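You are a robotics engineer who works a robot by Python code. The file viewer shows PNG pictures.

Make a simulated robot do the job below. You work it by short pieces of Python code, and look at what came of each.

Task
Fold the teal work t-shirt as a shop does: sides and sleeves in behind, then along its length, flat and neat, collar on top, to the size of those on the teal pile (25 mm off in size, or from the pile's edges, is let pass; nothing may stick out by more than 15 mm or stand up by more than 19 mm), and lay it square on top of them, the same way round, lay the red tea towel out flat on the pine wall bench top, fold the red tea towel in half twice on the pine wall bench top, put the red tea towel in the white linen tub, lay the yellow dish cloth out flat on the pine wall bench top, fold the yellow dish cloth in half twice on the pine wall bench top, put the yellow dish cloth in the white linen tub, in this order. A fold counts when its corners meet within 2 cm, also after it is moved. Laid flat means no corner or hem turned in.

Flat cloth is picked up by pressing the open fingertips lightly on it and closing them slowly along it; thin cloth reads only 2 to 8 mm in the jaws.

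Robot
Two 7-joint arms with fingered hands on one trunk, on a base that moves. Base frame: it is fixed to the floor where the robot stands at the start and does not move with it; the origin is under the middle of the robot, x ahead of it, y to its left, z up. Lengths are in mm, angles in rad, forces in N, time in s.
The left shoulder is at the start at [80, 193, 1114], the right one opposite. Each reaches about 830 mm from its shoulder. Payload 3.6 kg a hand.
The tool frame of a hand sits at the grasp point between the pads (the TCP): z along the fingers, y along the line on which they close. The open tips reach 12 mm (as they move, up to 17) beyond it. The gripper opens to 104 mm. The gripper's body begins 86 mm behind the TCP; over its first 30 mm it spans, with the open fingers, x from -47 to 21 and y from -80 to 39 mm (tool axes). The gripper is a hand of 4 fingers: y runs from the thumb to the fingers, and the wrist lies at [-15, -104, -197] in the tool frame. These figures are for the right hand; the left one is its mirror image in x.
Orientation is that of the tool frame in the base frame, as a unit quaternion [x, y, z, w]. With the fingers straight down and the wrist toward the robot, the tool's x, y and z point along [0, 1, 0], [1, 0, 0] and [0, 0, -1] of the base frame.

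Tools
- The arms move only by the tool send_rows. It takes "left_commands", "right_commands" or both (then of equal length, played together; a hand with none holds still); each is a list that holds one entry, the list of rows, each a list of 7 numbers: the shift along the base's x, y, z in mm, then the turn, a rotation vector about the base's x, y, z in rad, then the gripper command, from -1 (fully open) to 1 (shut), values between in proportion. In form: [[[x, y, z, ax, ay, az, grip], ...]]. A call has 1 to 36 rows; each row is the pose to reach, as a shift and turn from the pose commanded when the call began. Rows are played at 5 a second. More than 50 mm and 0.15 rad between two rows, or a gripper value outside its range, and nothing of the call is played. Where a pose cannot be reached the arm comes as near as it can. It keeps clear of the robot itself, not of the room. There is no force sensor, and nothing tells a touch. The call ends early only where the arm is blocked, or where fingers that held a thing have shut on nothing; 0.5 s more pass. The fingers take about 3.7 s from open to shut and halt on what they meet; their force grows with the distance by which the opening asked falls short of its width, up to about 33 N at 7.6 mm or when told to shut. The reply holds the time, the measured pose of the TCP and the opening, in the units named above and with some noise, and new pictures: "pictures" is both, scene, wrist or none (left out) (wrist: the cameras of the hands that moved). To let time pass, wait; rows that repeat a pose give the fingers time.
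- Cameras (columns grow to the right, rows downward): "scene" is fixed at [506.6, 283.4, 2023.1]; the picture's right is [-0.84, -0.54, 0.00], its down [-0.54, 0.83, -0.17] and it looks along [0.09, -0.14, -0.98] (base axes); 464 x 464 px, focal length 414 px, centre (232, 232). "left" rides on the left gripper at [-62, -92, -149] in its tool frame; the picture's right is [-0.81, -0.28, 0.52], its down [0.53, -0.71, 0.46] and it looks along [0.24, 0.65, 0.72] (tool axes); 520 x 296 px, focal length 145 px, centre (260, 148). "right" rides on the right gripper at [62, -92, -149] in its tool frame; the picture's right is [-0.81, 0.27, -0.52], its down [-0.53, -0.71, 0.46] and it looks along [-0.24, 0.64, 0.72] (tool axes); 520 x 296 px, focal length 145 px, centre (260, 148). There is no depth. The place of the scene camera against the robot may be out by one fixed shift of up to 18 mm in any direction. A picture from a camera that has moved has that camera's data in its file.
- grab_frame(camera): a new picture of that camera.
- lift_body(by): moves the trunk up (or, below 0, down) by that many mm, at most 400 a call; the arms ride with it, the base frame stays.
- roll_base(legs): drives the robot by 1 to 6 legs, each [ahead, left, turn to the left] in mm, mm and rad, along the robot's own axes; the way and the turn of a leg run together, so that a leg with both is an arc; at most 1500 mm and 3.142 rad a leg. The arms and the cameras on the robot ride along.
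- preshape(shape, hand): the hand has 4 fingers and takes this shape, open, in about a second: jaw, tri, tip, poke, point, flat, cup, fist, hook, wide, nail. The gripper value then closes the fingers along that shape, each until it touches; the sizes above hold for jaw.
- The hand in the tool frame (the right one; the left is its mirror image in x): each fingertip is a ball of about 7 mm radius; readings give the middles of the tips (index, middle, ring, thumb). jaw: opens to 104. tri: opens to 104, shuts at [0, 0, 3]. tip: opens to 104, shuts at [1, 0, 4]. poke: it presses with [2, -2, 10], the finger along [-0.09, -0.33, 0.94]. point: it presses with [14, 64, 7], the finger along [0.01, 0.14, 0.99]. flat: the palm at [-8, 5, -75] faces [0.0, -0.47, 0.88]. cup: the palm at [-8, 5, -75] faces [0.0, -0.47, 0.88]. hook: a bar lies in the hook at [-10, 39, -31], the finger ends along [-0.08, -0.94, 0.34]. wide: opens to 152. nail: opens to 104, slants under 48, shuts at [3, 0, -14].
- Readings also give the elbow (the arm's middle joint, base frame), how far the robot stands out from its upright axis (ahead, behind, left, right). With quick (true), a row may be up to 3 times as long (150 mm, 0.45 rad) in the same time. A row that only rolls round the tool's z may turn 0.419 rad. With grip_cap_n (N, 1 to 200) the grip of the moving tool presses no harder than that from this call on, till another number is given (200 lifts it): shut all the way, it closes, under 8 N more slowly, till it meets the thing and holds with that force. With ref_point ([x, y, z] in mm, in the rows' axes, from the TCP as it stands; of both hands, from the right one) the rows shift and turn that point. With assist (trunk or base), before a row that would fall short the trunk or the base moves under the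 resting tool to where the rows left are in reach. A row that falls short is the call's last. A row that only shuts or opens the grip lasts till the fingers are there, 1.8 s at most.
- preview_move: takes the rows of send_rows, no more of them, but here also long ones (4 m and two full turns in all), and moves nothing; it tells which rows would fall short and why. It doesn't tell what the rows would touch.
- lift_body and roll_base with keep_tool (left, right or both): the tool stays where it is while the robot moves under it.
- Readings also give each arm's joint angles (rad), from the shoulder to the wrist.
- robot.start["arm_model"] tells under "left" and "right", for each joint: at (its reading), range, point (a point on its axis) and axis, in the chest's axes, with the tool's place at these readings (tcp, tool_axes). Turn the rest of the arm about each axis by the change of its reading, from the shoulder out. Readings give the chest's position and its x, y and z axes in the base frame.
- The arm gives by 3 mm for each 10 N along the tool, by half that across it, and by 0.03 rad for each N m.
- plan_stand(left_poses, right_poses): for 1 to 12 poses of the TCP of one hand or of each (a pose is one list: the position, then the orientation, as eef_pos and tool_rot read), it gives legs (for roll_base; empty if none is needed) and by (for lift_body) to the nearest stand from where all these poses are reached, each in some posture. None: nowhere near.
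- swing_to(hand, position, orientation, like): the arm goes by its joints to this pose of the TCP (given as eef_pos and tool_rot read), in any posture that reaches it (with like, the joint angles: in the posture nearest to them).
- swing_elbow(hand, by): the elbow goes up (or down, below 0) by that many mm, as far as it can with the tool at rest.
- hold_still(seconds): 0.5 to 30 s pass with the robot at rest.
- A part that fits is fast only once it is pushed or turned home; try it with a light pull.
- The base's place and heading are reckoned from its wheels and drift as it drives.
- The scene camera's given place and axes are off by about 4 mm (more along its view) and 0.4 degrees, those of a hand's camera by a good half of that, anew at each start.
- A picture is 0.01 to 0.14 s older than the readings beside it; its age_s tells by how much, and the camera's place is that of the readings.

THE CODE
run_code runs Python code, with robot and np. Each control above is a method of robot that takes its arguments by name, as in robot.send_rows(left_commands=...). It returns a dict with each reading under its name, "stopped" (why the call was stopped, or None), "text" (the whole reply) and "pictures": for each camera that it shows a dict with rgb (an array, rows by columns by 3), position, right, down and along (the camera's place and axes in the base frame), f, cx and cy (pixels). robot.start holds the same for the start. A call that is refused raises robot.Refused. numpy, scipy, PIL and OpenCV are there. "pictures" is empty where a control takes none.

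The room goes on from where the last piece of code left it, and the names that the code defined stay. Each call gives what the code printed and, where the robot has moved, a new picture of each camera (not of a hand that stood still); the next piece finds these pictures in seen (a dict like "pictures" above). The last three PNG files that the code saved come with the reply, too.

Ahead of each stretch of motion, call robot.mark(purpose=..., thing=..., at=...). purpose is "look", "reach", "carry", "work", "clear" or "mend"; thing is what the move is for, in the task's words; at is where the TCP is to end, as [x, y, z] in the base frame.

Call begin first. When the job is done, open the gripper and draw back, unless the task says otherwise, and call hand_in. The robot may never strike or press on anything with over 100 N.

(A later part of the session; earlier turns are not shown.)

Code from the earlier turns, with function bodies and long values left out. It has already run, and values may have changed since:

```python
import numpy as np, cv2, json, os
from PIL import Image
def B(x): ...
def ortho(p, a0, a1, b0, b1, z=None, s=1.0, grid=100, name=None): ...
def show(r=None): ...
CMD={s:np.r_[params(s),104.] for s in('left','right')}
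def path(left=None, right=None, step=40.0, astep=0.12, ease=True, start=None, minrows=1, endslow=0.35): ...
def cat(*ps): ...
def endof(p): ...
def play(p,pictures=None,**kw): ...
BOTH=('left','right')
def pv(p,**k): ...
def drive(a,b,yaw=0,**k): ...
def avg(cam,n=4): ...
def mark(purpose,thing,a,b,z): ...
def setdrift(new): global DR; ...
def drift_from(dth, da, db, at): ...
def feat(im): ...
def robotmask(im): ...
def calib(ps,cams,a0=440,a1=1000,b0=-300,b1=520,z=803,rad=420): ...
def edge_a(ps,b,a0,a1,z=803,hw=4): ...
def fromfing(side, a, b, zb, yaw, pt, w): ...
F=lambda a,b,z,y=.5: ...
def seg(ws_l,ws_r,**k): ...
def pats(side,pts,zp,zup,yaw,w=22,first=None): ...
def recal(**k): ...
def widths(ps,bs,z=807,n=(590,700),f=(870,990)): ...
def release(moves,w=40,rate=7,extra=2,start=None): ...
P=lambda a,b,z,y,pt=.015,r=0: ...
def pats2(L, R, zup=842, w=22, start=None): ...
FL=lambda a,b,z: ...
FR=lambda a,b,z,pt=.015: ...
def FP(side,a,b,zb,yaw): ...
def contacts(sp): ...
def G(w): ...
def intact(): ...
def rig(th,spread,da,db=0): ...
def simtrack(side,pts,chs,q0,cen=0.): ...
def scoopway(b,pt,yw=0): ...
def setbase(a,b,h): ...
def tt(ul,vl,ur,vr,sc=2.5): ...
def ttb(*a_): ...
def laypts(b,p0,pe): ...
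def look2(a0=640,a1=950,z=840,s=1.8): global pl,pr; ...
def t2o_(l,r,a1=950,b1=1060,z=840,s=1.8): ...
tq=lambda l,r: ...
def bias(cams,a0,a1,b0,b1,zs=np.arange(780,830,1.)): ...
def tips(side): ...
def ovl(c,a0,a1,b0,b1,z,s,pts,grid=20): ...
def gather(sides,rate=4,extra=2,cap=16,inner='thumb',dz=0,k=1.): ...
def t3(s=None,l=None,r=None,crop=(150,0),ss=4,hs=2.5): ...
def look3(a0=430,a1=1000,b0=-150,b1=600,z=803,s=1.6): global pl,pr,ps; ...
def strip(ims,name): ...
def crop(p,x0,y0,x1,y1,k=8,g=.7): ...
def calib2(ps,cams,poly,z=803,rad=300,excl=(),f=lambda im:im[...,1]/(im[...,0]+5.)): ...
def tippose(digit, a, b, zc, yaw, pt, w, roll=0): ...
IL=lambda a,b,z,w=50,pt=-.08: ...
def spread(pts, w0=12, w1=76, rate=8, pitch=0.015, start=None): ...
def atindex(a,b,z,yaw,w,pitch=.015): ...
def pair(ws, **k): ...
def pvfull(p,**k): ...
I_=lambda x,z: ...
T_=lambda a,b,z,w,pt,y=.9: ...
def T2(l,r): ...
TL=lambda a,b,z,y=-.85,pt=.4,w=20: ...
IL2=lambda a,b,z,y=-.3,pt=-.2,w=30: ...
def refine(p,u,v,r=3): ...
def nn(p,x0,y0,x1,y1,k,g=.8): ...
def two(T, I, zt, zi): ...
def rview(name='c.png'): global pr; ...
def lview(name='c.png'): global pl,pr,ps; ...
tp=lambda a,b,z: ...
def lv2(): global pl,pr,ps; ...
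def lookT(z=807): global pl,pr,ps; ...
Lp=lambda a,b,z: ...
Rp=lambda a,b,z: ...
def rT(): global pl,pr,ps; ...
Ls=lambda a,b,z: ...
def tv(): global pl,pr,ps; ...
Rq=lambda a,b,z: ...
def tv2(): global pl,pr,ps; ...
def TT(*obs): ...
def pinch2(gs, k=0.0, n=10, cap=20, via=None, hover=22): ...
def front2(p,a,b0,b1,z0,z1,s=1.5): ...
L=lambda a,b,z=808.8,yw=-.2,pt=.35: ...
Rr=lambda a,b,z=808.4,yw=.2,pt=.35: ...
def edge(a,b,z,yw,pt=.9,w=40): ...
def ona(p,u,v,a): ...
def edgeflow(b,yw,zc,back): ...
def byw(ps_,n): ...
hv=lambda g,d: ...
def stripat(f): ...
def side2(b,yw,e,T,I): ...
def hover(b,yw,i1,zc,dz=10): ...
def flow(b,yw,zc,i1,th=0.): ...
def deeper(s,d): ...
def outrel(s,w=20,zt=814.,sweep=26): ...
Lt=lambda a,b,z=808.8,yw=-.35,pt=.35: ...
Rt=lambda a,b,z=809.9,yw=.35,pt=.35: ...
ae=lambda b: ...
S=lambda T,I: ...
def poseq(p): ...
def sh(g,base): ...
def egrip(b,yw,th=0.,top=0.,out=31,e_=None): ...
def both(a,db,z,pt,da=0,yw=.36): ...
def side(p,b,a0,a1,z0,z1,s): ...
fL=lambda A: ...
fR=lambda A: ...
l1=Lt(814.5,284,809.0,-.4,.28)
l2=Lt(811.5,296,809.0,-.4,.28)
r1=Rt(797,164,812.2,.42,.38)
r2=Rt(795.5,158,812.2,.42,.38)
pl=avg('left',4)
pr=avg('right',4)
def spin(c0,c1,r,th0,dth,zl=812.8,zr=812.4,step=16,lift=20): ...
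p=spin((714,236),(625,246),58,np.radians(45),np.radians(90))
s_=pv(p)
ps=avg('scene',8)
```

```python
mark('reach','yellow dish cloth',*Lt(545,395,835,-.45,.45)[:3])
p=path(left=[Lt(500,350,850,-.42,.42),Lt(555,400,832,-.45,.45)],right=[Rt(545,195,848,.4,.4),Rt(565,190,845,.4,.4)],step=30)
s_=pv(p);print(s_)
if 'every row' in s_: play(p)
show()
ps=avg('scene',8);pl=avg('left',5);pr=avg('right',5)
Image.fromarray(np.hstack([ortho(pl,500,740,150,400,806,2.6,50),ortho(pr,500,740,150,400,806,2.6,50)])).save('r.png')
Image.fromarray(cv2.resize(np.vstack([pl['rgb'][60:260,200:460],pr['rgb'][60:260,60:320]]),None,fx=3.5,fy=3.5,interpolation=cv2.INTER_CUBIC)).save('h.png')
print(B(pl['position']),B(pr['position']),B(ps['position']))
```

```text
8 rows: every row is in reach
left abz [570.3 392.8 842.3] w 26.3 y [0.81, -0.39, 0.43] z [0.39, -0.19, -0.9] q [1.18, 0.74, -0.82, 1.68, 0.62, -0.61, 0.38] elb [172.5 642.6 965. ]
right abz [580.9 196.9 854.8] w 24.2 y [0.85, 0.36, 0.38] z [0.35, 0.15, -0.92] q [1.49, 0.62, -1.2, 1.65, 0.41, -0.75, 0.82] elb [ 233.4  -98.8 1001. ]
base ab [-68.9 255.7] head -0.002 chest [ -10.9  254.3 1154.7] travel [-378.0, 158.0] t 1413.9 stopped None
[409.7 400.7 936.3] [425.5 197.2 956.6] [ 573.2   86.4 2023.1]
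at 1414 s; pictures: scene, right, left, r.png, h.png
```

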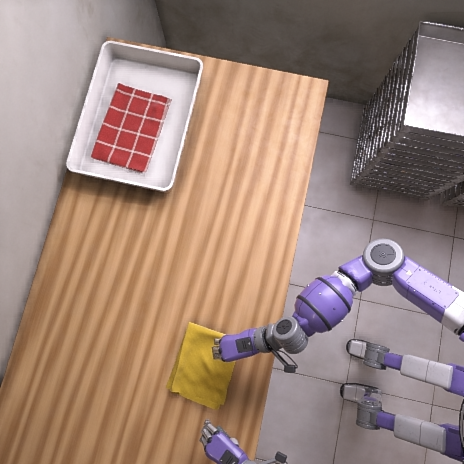

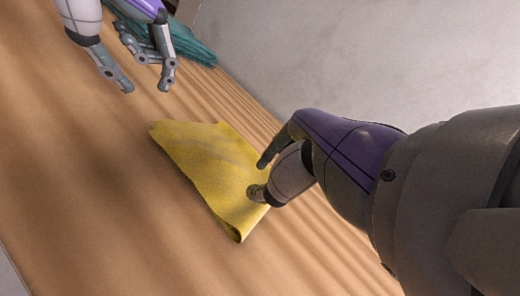

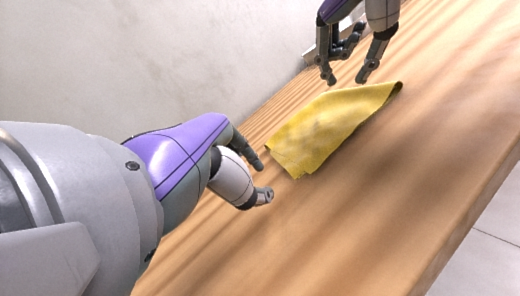

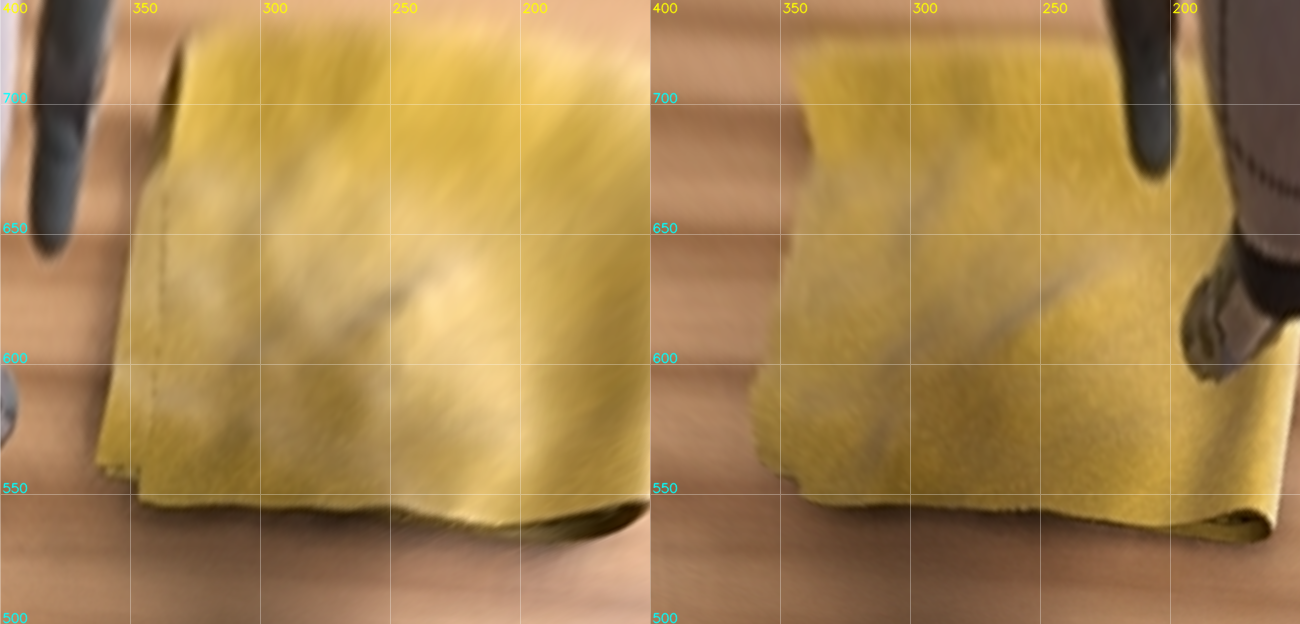

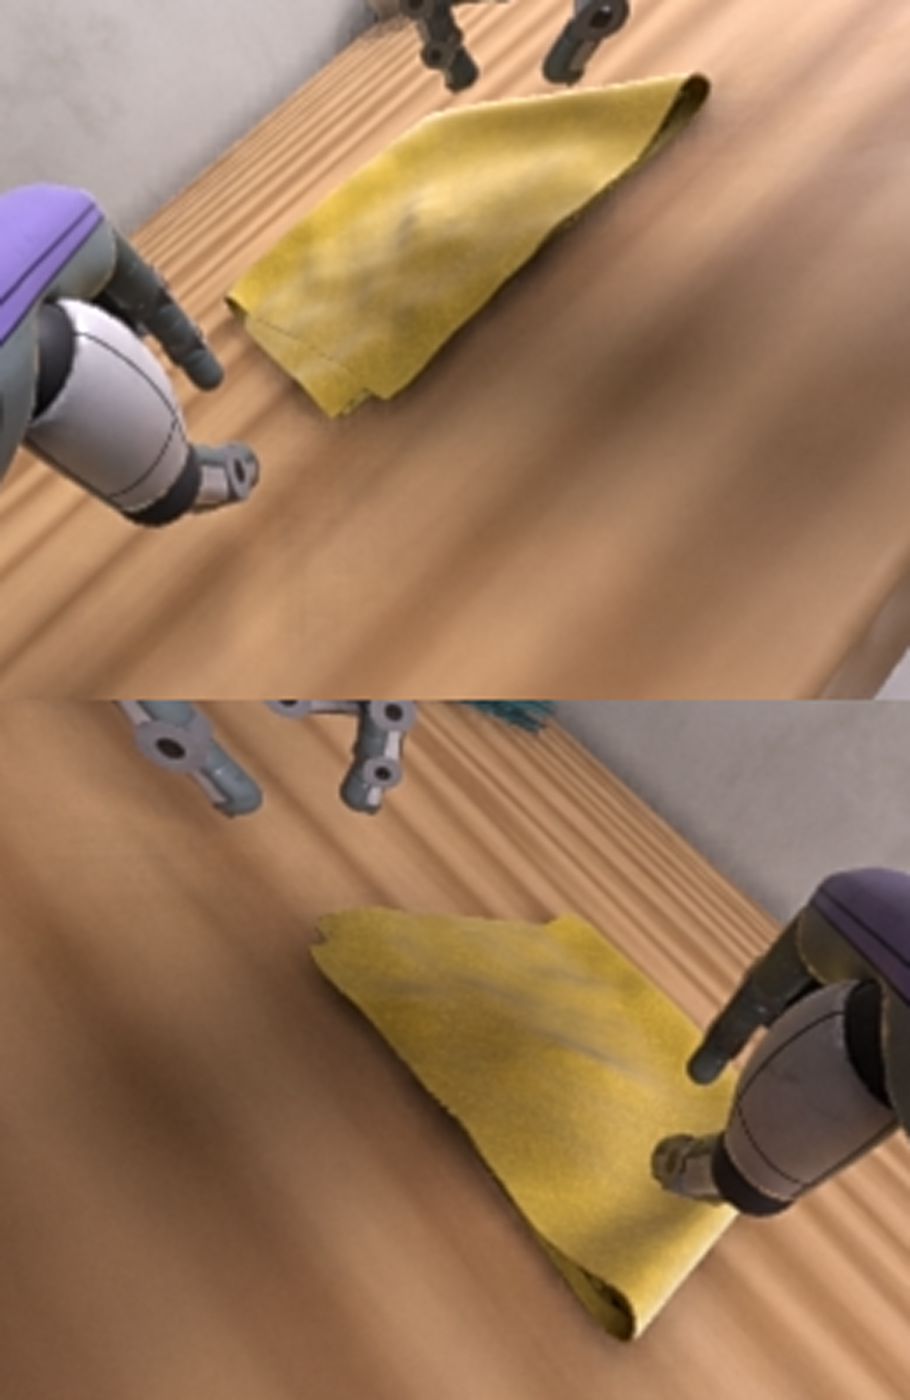

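```python
l1=Lt(566,326,813.4,-.42,.42);l2=Lt(575,339,813.4,-.42,.42);r1=Rt(553,171,811.8,.4,.42)
mark('mend','yellow dish cloth',*l2[:3])
p=path(left=[Lt(563,350,836,-.42,.42),hv(l1,11),l1],right=[hv(r1,28),hv(r1,10),r1],step=22,endslow=.2)
p=cat(p,path(left=[l2],right=[r1],step=4.5,start=endof(p)))
p=cat(p,path(left=[hv(l2,14),Lt(560,392,834,-.45,.45)],right=[hv(r1,14),hv(r1,32)],step=22,start=endof(p)))
s_=pv(p);print(s_)
if 'every row' in s_: play(p)
show()
ps=avg('scene',8);pl=avg('left',5);pr=avg('right',5)
ortho(ps,480,740,130,420,806,3,50,'s.png')
Image.fromarray(np.hstack([ortho(pl,500,740,150,400,806,2.6,50),ortho(pr,500,740,150,400,806,2.6,50)])).save('r.png')
Image.fromarray(cv2.resize(np.vstack([pl['rgb'][60:210,240:440],pr['rgb'][100:250,110:310]]),None,fx=4.5,fy=4.5,interpolation=cv2.INTER_CUBIC)).save('h.png')
```

```text
18 rows: every row is in reach
left abz [575.1 384.8 844.9] w 23.9 y [0.81, -0.39, 0.43] z [0.39, -0.19, -0.9] q [1.21, 0.73, -0.84, 1.67, 0.62, -0.61, 0.39] elb [179.5 637.7 966. ]
right abz [568.5 177.7 854.1] w 25.5 y [0.84, 0.36, 0.4] z [0.37, 0.16, -0.91] q [1.46, 0.7, -1.19, 1.72, 0.38, -0.72, 0.85] elb [ 217.9 -118.5 1001. ]
base ab [-68.9 255.7] head -0.002 chest [ -11.1  254.3 1154.8] travel [-378.0, 158.0] t 1417.9 stopped None
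at 1418 s; pictures: scene, right, left, s.png, r.png, h.png
```

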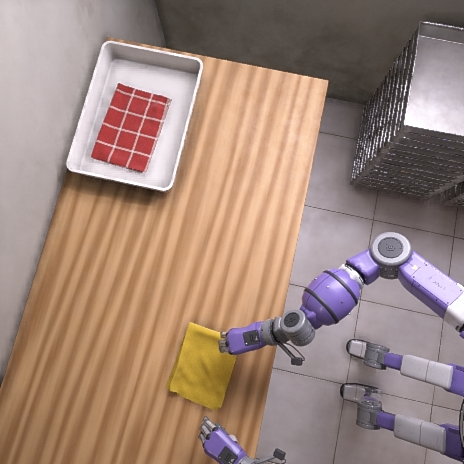

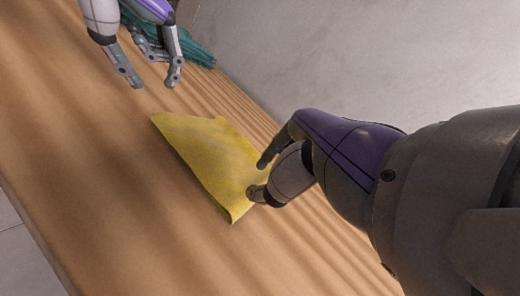

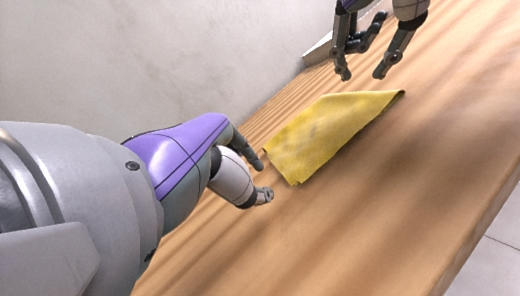

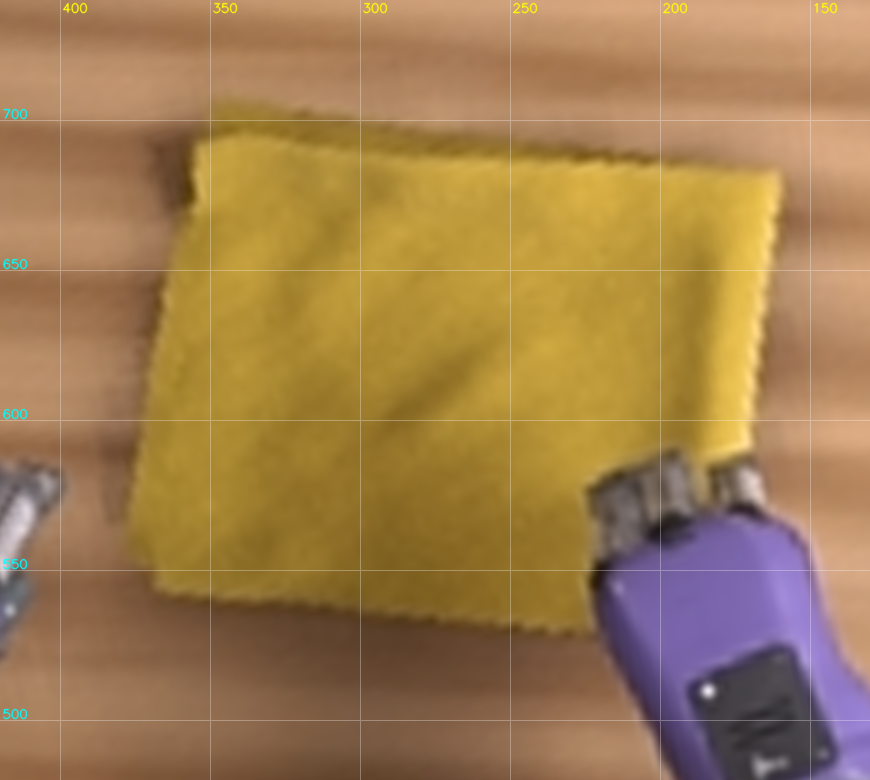

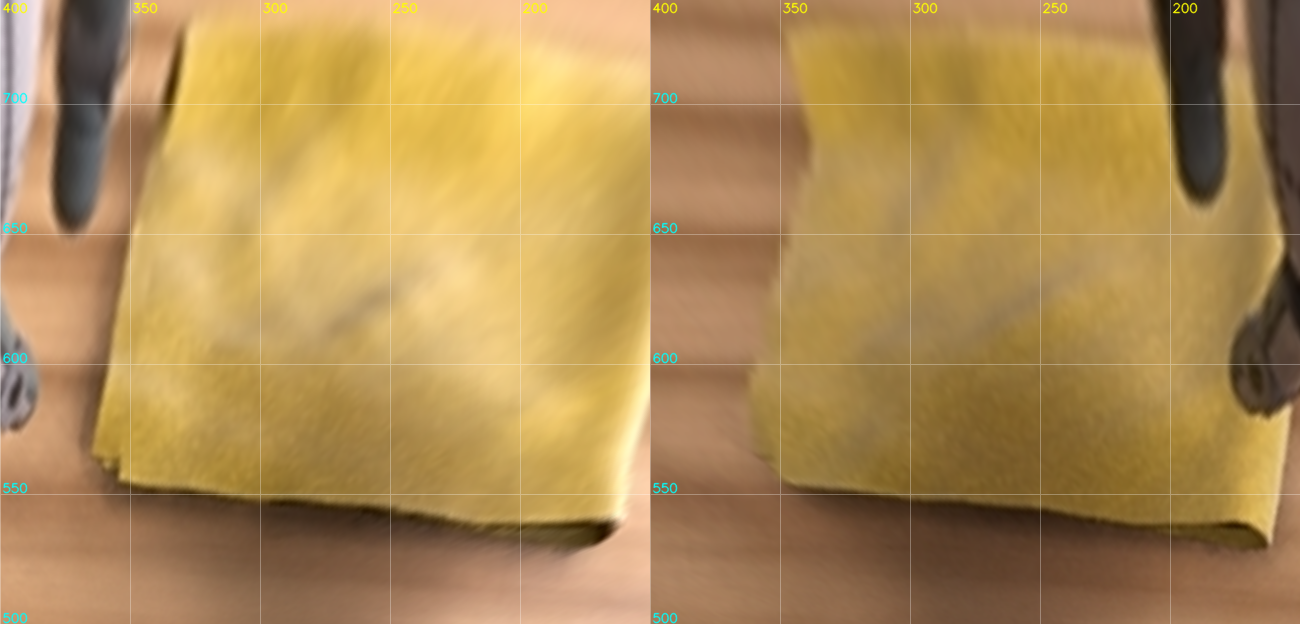

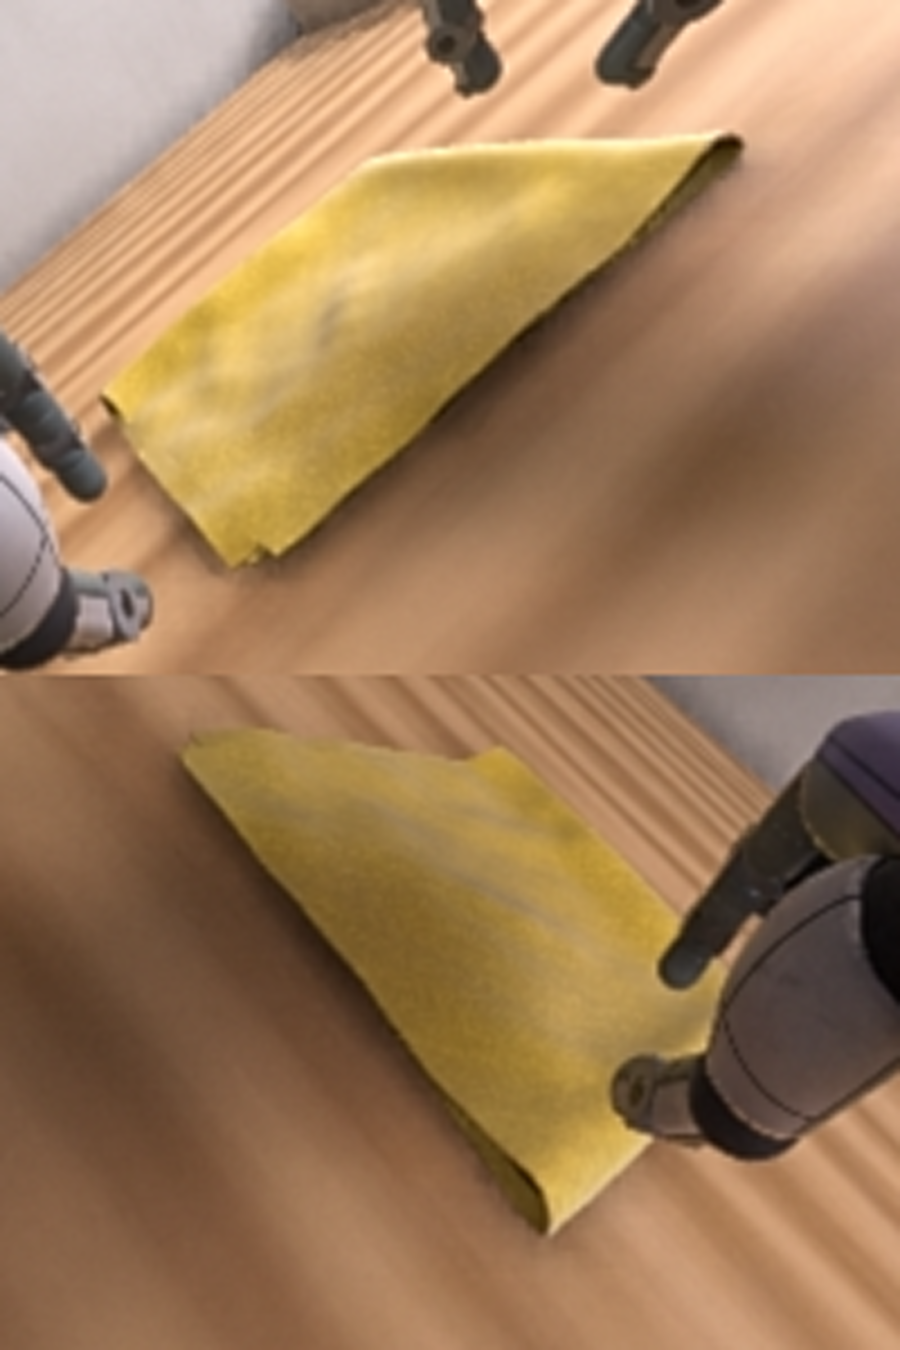

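```python
l1=Lt(596,333,812.3,-.4,.42);l2=Lt(452,338,812.3,-.4,.42);r1=Rt(570,175,811.8,.4,.42);r2=Rt(447,177.5,811.8,.4,.42)
mark('carry','yellow dish cloth',*l2[:3])
p=path(left=[hv(l1,26),hv(l1,10),l1],right=[hv(r1,26),hv(r1,10),r1],step=24,endslow=.2)
p=cat(p,path(left=[l2],right=[r2],step=14,start=endof(p)))
p=cat(p,path(left=[hv(l2,14),Lt(402,350,828,-.38,.55)],right=[hv(r2,17),Rt(398,167,832,.38,.55)],step=20,start=endof(p)))
s_=pv(p);print(s_)
if 'every row' in s_: play(p)
show()
ps=avg('scene',8);pl=avg('left',5);pr=avg('right',5)
ortho(ps,370,610,130,420,806,3,50,'s.png')
Image.fromarray(np.vstack([ortho(pl,385,485,140,390,805,4,50),ortho(pr,385,485,140,390,805,4,50)])).save('r.png')
Image.fromarray(cv2.resize(np.vstack([pl['rgb'][80:230,220:420],pr['rgb'][90:240,100:300]]),None,fx=4.5,fy=4.5,interpolation=cv2.INTER_CUBIC)).save('h.png')
```

```text
25 rows: every row is in reach
left abz [417.1 344.6 839.6] w 27.0 y [0.79, -0.32, 0.52] z [0.48, -0.19, -0.85] q [0.66, 0.77, -0.68, 2.28, -0.06, -0.82, 0.81] elb [ 63.2 651.5 914. ]
right abz [412.2 173.2 845.1] w 24.2 y [0.79, 0.32, 0.52] z [0.48, 0.2, -0.85] q [0.99, 0.92, -1.08, 2.3, -0.21, -0.89, 1.18] elb [ 110.9 -172.2  964. ]
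base ab [-68.9 255.7] head -0.002 chest [ -11.   254.2 1154.5] travel [-378.0, 158.0] t 1424.1 stopped None
at 1424 s; pictures: scene, right, left, s.png, r.png, h.png
```

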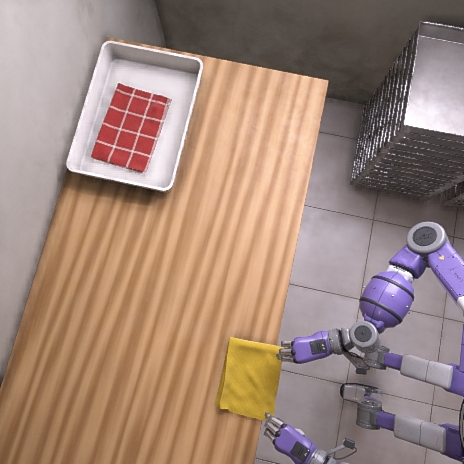

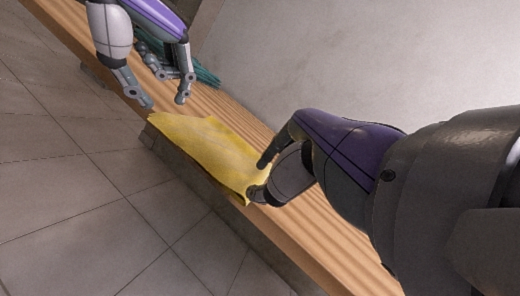

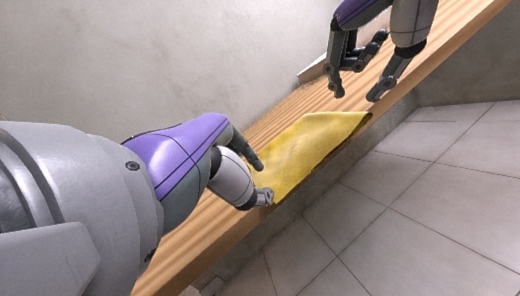

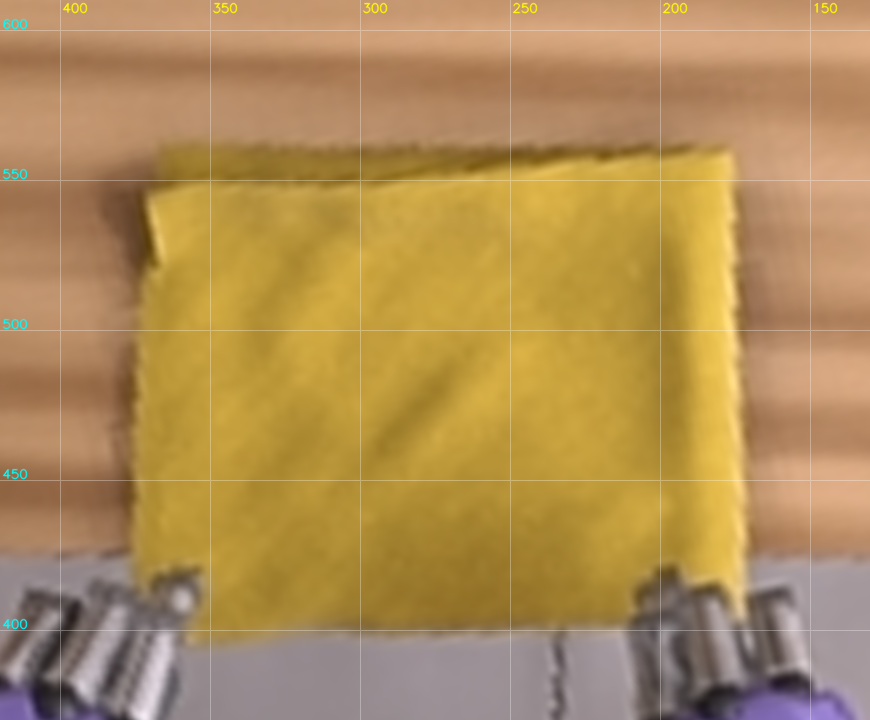

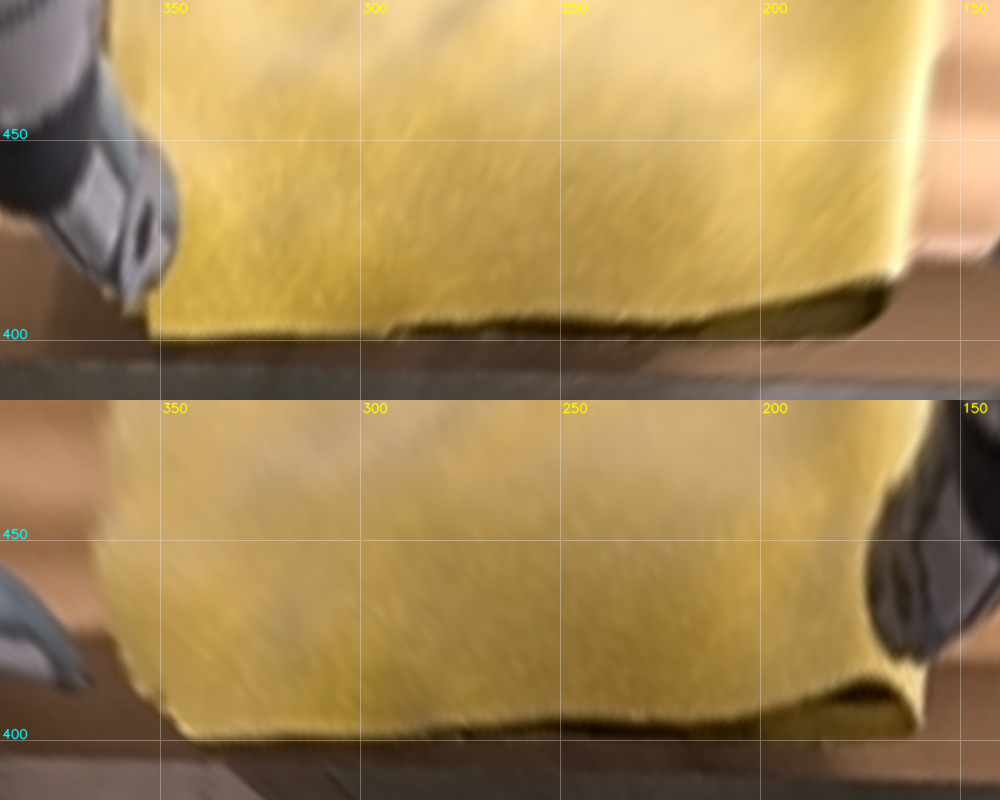

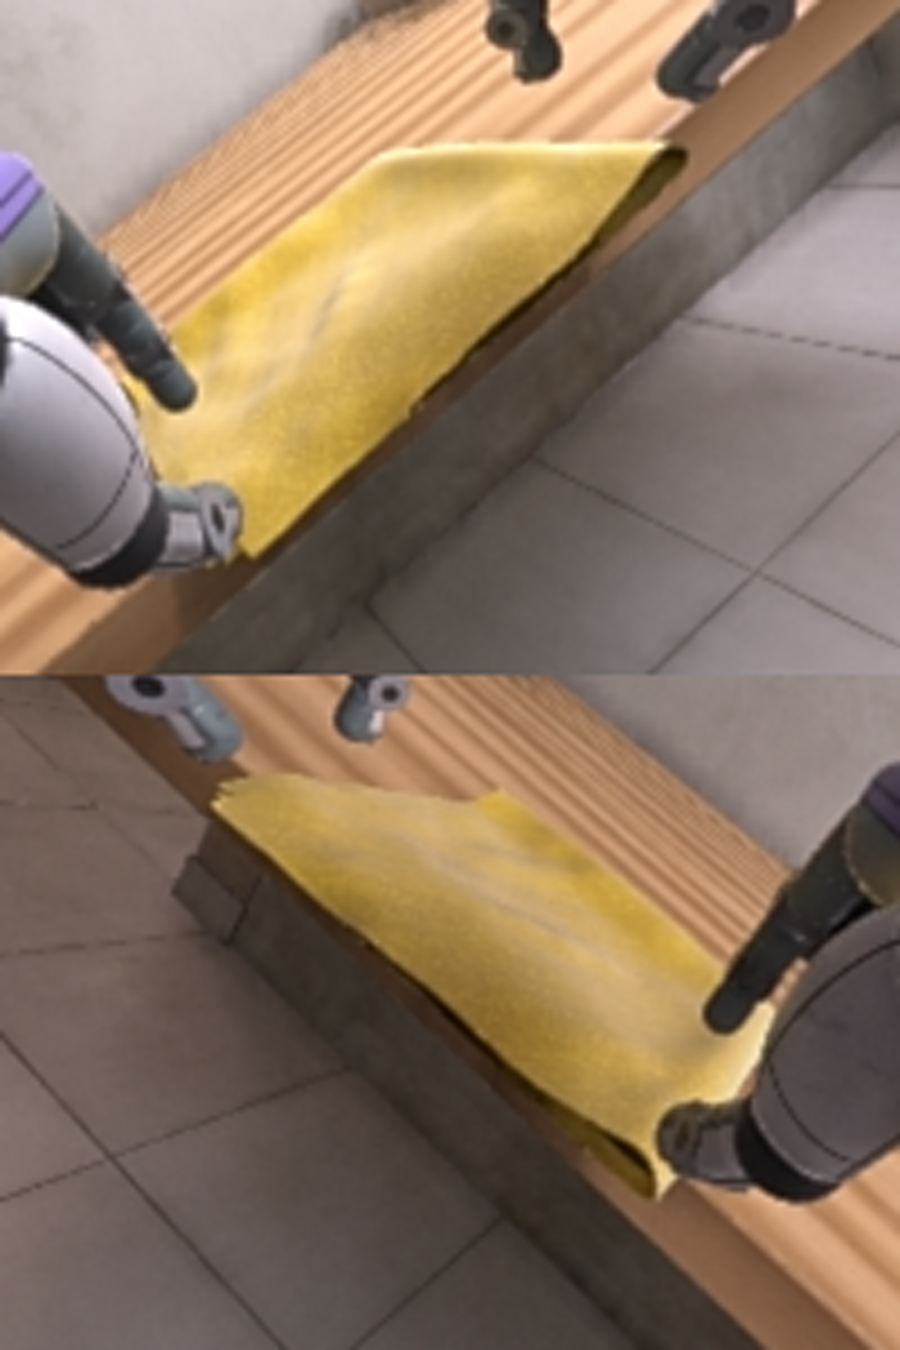

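```python
def egrip(b,yw,th=0.,top=0.,out=31,low=783,de=0):
    e_=ae(b)+de;S=lambda T,I:side2(b,yw,e_,T,I)
    ap=[S((-out,800),(-out+24,834+top)),S((-out+3,low),(-out+27,828+top)),S((-11,785),(3,824+top))]
    c=np.array([ap[-1],S((-10,791),(-1,817+top)),S((-11,795.5),(-3.5,812.5+th)),S((-11.5,797.5),(-4.3,811.5+th))]);c[-1,6]=0
    return ap,c
aL,cL=egrip(336,-.3,1.5,2,44,778,-1);aR,cR=egrip(186,.3,1.5,5,38,780,-1)
mark('reach','yellow dish cloth',*cL[-1][:3])
p=path(left=aL,right=aR,step=16,astep=.12)
p=cat(p,{'left':byw(cL,6),'right':byw(cR,6)})
s_=pv(p);print(s_)
if 'every row' in s_: play(p)
show();print(tips('left'),tips('right'),[np.linalg.norm(np.subtract(*tips(s))) for s in BOTH])
ps=avg('scene',6);pl=avg('left',3);pr=avg('right',3)
ortho(ps,370,610,130,420,806,3,50,'s.png')
Image.fromarray(cv2.resize(np.vstack([pl['rgb'][60:240,130:390],pr['rgb'][60:240,130:390]]),None,fx=3.4,fy=3.4,interpolation=cv2.INTER_CUBIC)).save('h.png')
ortho(ps,760,1180,-650,-140,808,1.8,50,'t.png')
```

```text
17 rows: every row is in reach
left abz [421.9 337.7 807.1] w 0.0 y [0.37, -0.12, 0.92] z [0.88, -0.27, -0.39] q [0.22, 0.2, -0.27, 1.82, 0.14, 0.35, -0.04] elb [-57.4 502.1 843. ]
right abz [417.  184.1 807.1] w 0.0 y [0.38, 0.11, 0.92] z [0.88, 0.27, -0.39] q [0.62, 0.67, -1.0, 1.83, -1.75, -0.83, 2.19] elb [  45.8 -112.9  888. ]
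base ab [-68.9 255.7] head -0.002 chest [ -11.3  254.2 1154.9] travel [-378.0, 158.0] t 1429.0 stopped None
[[428.3, 334.8, 812.0], [422.7, 337.9, 797.0]] [[424.9, 187.0, 813.6], [418.8, 184.9, 797.8]] [np.float64(16.308586695357757), np.float64(17.066341142728916)]
at 1429 s; pictures: scene, right, left, s.png, h.png, t.png
```

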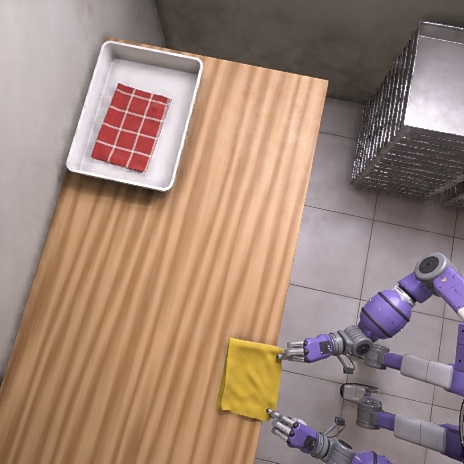

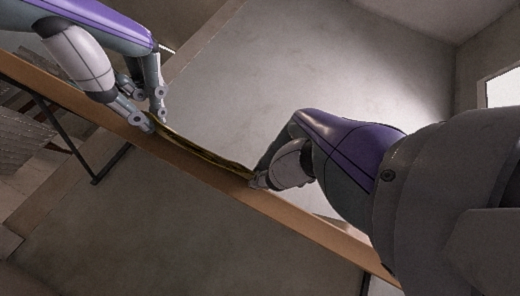

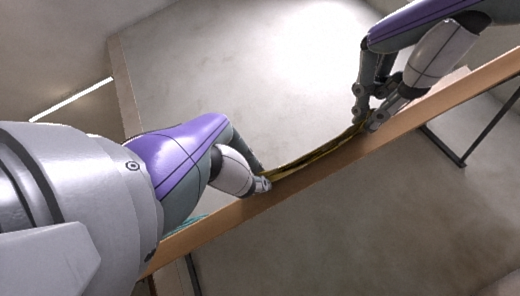

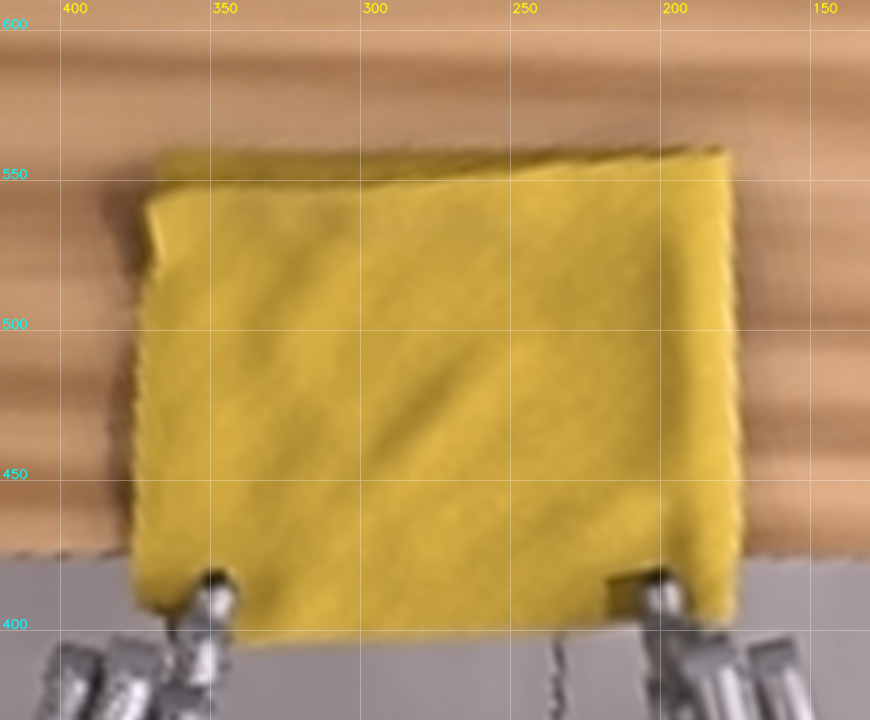

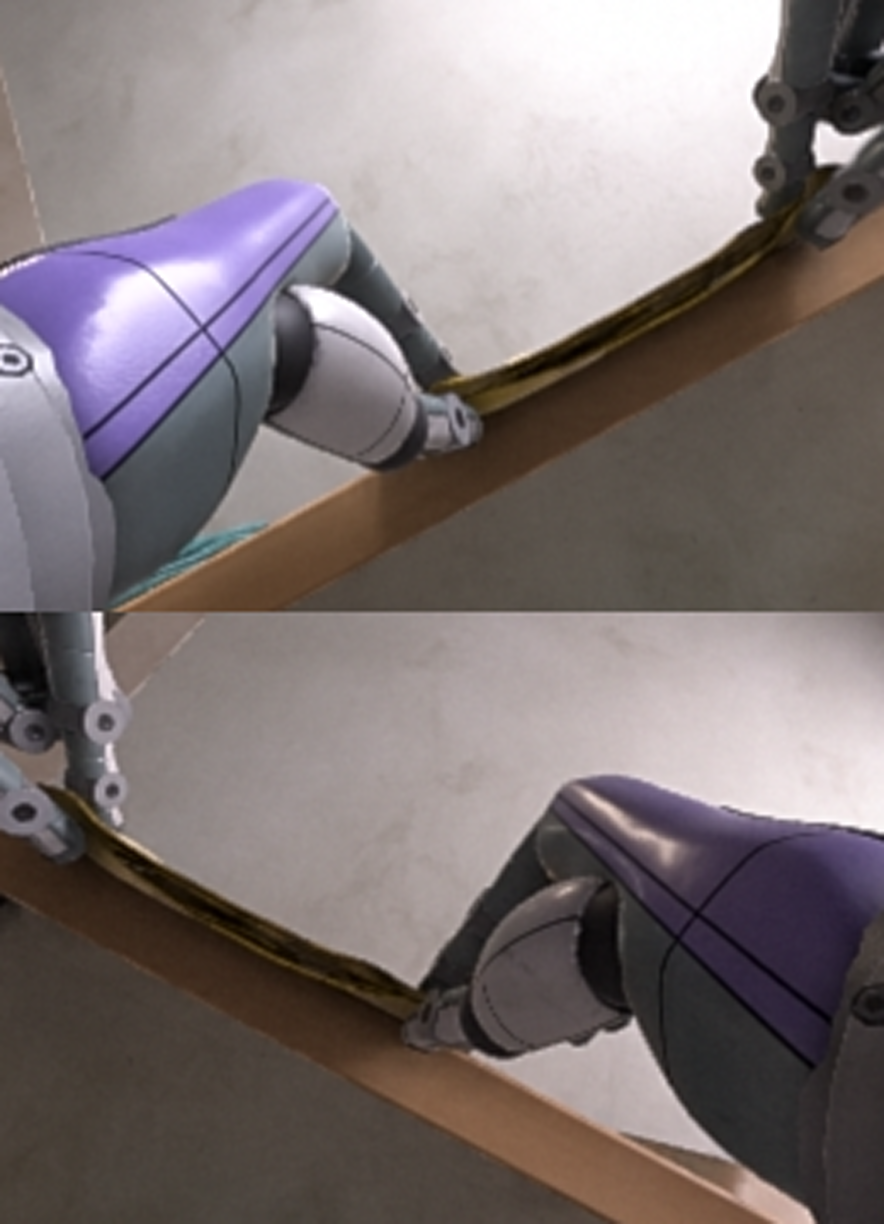

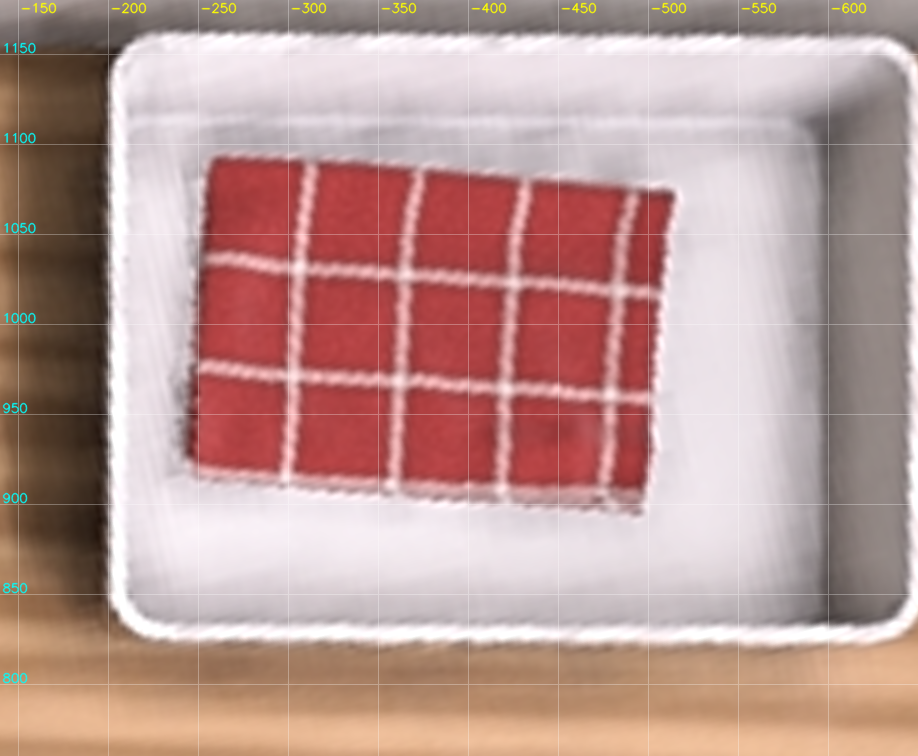

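```python
mark('carry','yellow dish cloth',940,-310,826)
L0=CMD['left'].copy();R0_=CMD['right'].copy()
def both(a,db,z,pt,yw=.3,sk=0):
    k=(1.17-pt)/1.17
    return (a+1.5+sk,L0[1]+db-2.2*k,z,-yw,pt,0,0),(a-1.5-sk,R0_[1]+db+1.8*k,z,yw,pt,0,0)
ws=[both(421,0,822,1.12),both(450,0,885,.8),both(520,0,950,.45),both(560,-8,1000,.32),both(580,-30,1065,.3)]
p=path(left=[w[0] for w in ws],right=[w[1] for w in ws],step=24,astep=.11)
s_=pv(p);print(s_)
if 'every row' in s_: play(p)
show();print([round(np.linalg.norm(np.subtract(*tips(s))),1) for s in BOTH])
ps=avg('scene',6);pl=avg('left',3);pr=avg('right',3)
ortho(ps,370,700,80,420,950,2.4,50,'s.png')
Image.fromarray(cv2.resize(np.vstack([pl['rgb'],pr['rgb']]),None,fx=2,fy=2,interpolation=cv2.INTER_CUBIC)).save('h.png')
```

```text
15 rows: every row is in reach
left abz [ 582.5  305.8 1064.8] w 0.0 y [0.91, -0.28, 0.3] z [0.29, -0.09, -0.95] q [1.57, 0.23, -0.5, 1.69, 0.47, -1.57, 0.34] elb [ 285.8  502.5 1014. ]
right abz [ 578.   155.8 1064.5] w 0.0 y [0.91, 0.28, 0.3] z [0.28, 0.08, -0.96] q [1.78, 0.6, -0.87, 1.73, 0.81, -1.33, 0.59] elb [ 268.1  -96.4 1080. ]
base ab [-68.9 255.7] head -0.002 chest [ -11.2  254.2 1154.9] travel [-378.0, 158.0] t 1432.8 stopped None
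[np.float64(13.7), np.float64(14.3)]
at 1433 s; pictures: scene, right, left, s.png, h.png
```

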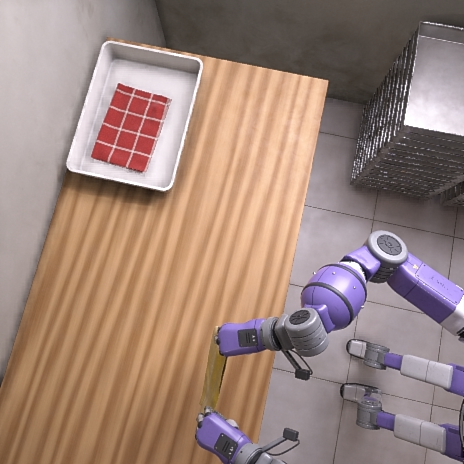

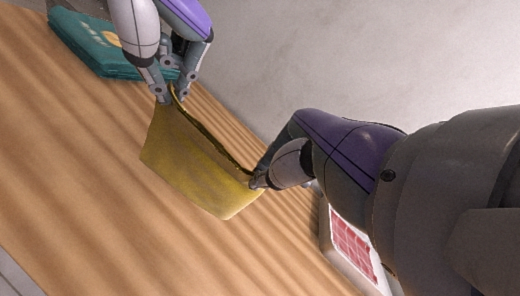

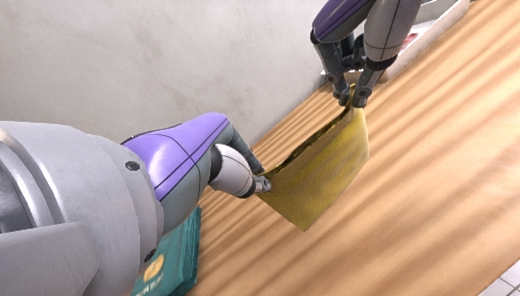

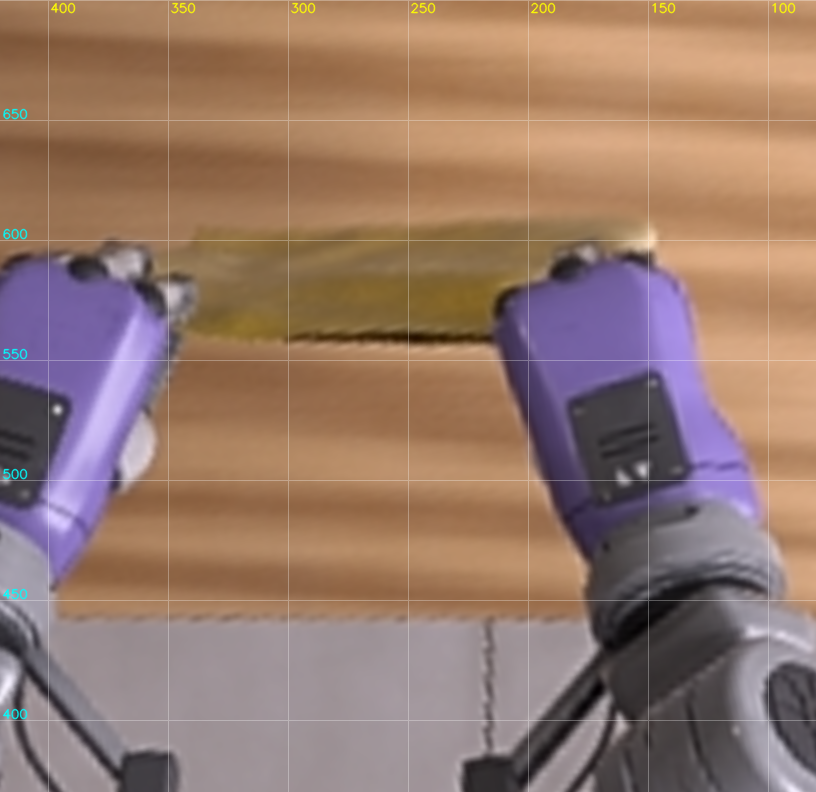

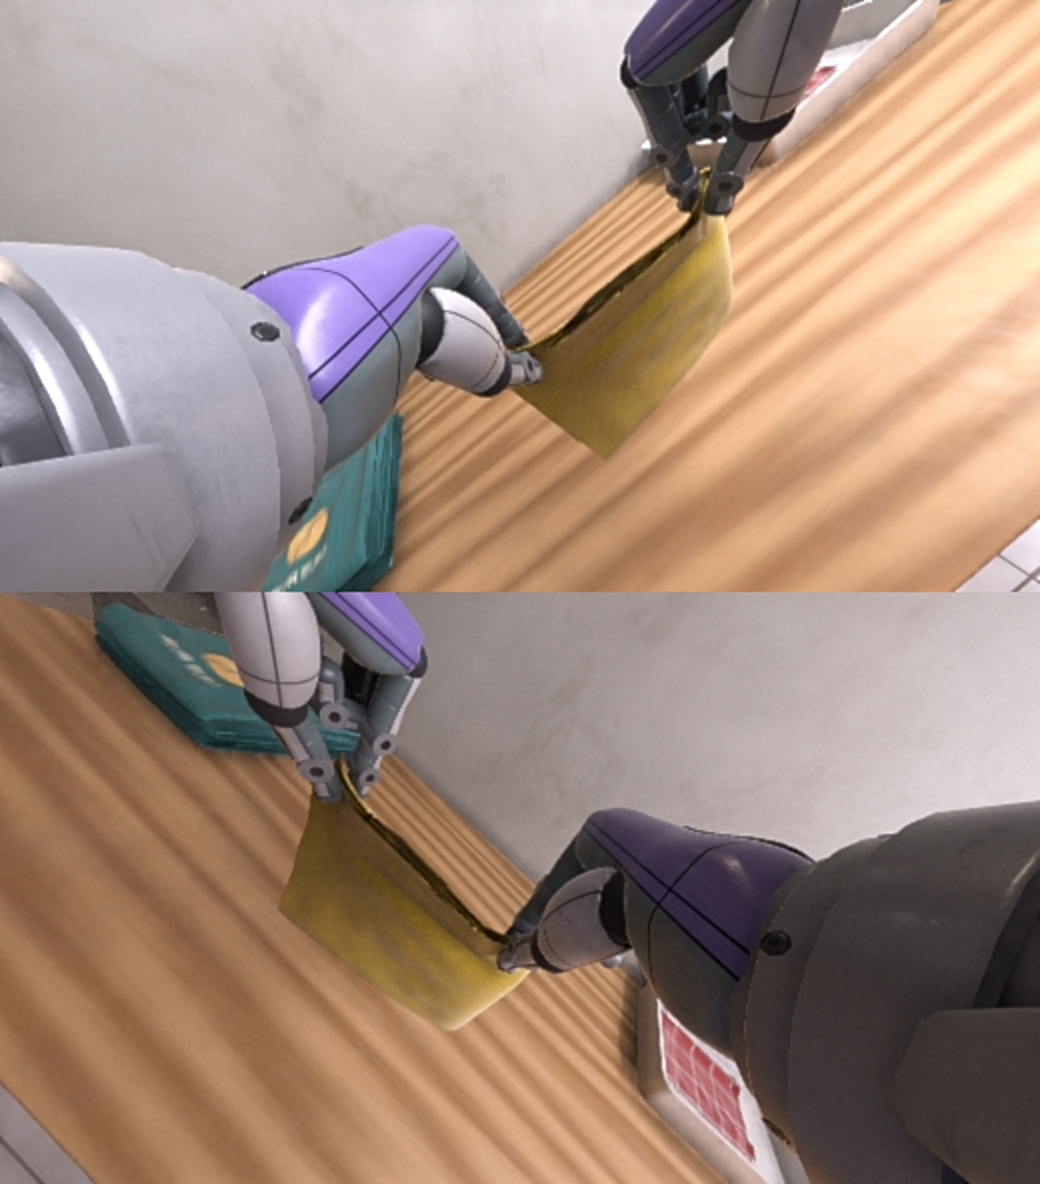

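```python
drive(294,-338);show();print([round(np.linalg.norm(np.subtract(*tips(s))),1) for s in BOTH])
ps=avg('scene',6);pl=avg('left',3);pr=avg('right',3)
ortho(ps,760,1180,-650,-140,808,1.8,50,'t.png')
Image.fromarray(np.hstack([ortho(pl,780,1160,-640,-170,808,1.4,50),ortho(pr,780,1160,-640,-170,808,1.4,50)])).save('r.png')
Image.fromarray(cv2.resize(np.vstack([pl['rgb'],pr['rgb']]),None,fx=2,fy=2,interpolation=cv2.INTER_CUBIC)).save('h.png')
```

```text
left abz [ 927.5 -291.6 1064.2] w 0.0 y [0.91, -0.28, 0.3] z [0.29, -0.09, -0.95] q [1.57, 0.23, -0.49, 1.69, 0.47, -1.56, 0.34] elb [ 630.2  -94.8 1014. ]
right abz [ 923.1 -441.8 1064.1] w 0.0 y [0.91, 0.28, 0.3] z [0.28, 0.08, -0.96] q [1.78, 0.6, -0.87, 1.73, 0.81, -1.33, 0.59] elb [ 612.6 -693.7 1080. ]
base ab [ 275.9 -343.1] head 0.001 chest [ 333.9 -343.4 1154.9] travel [-378.0, 158.0] t 1439.4 stopped None
[np.float64(13.7), np.float64(14.3)]
at 1440 s; pictures: scene, right, left, t.png, r.png, h.png
```

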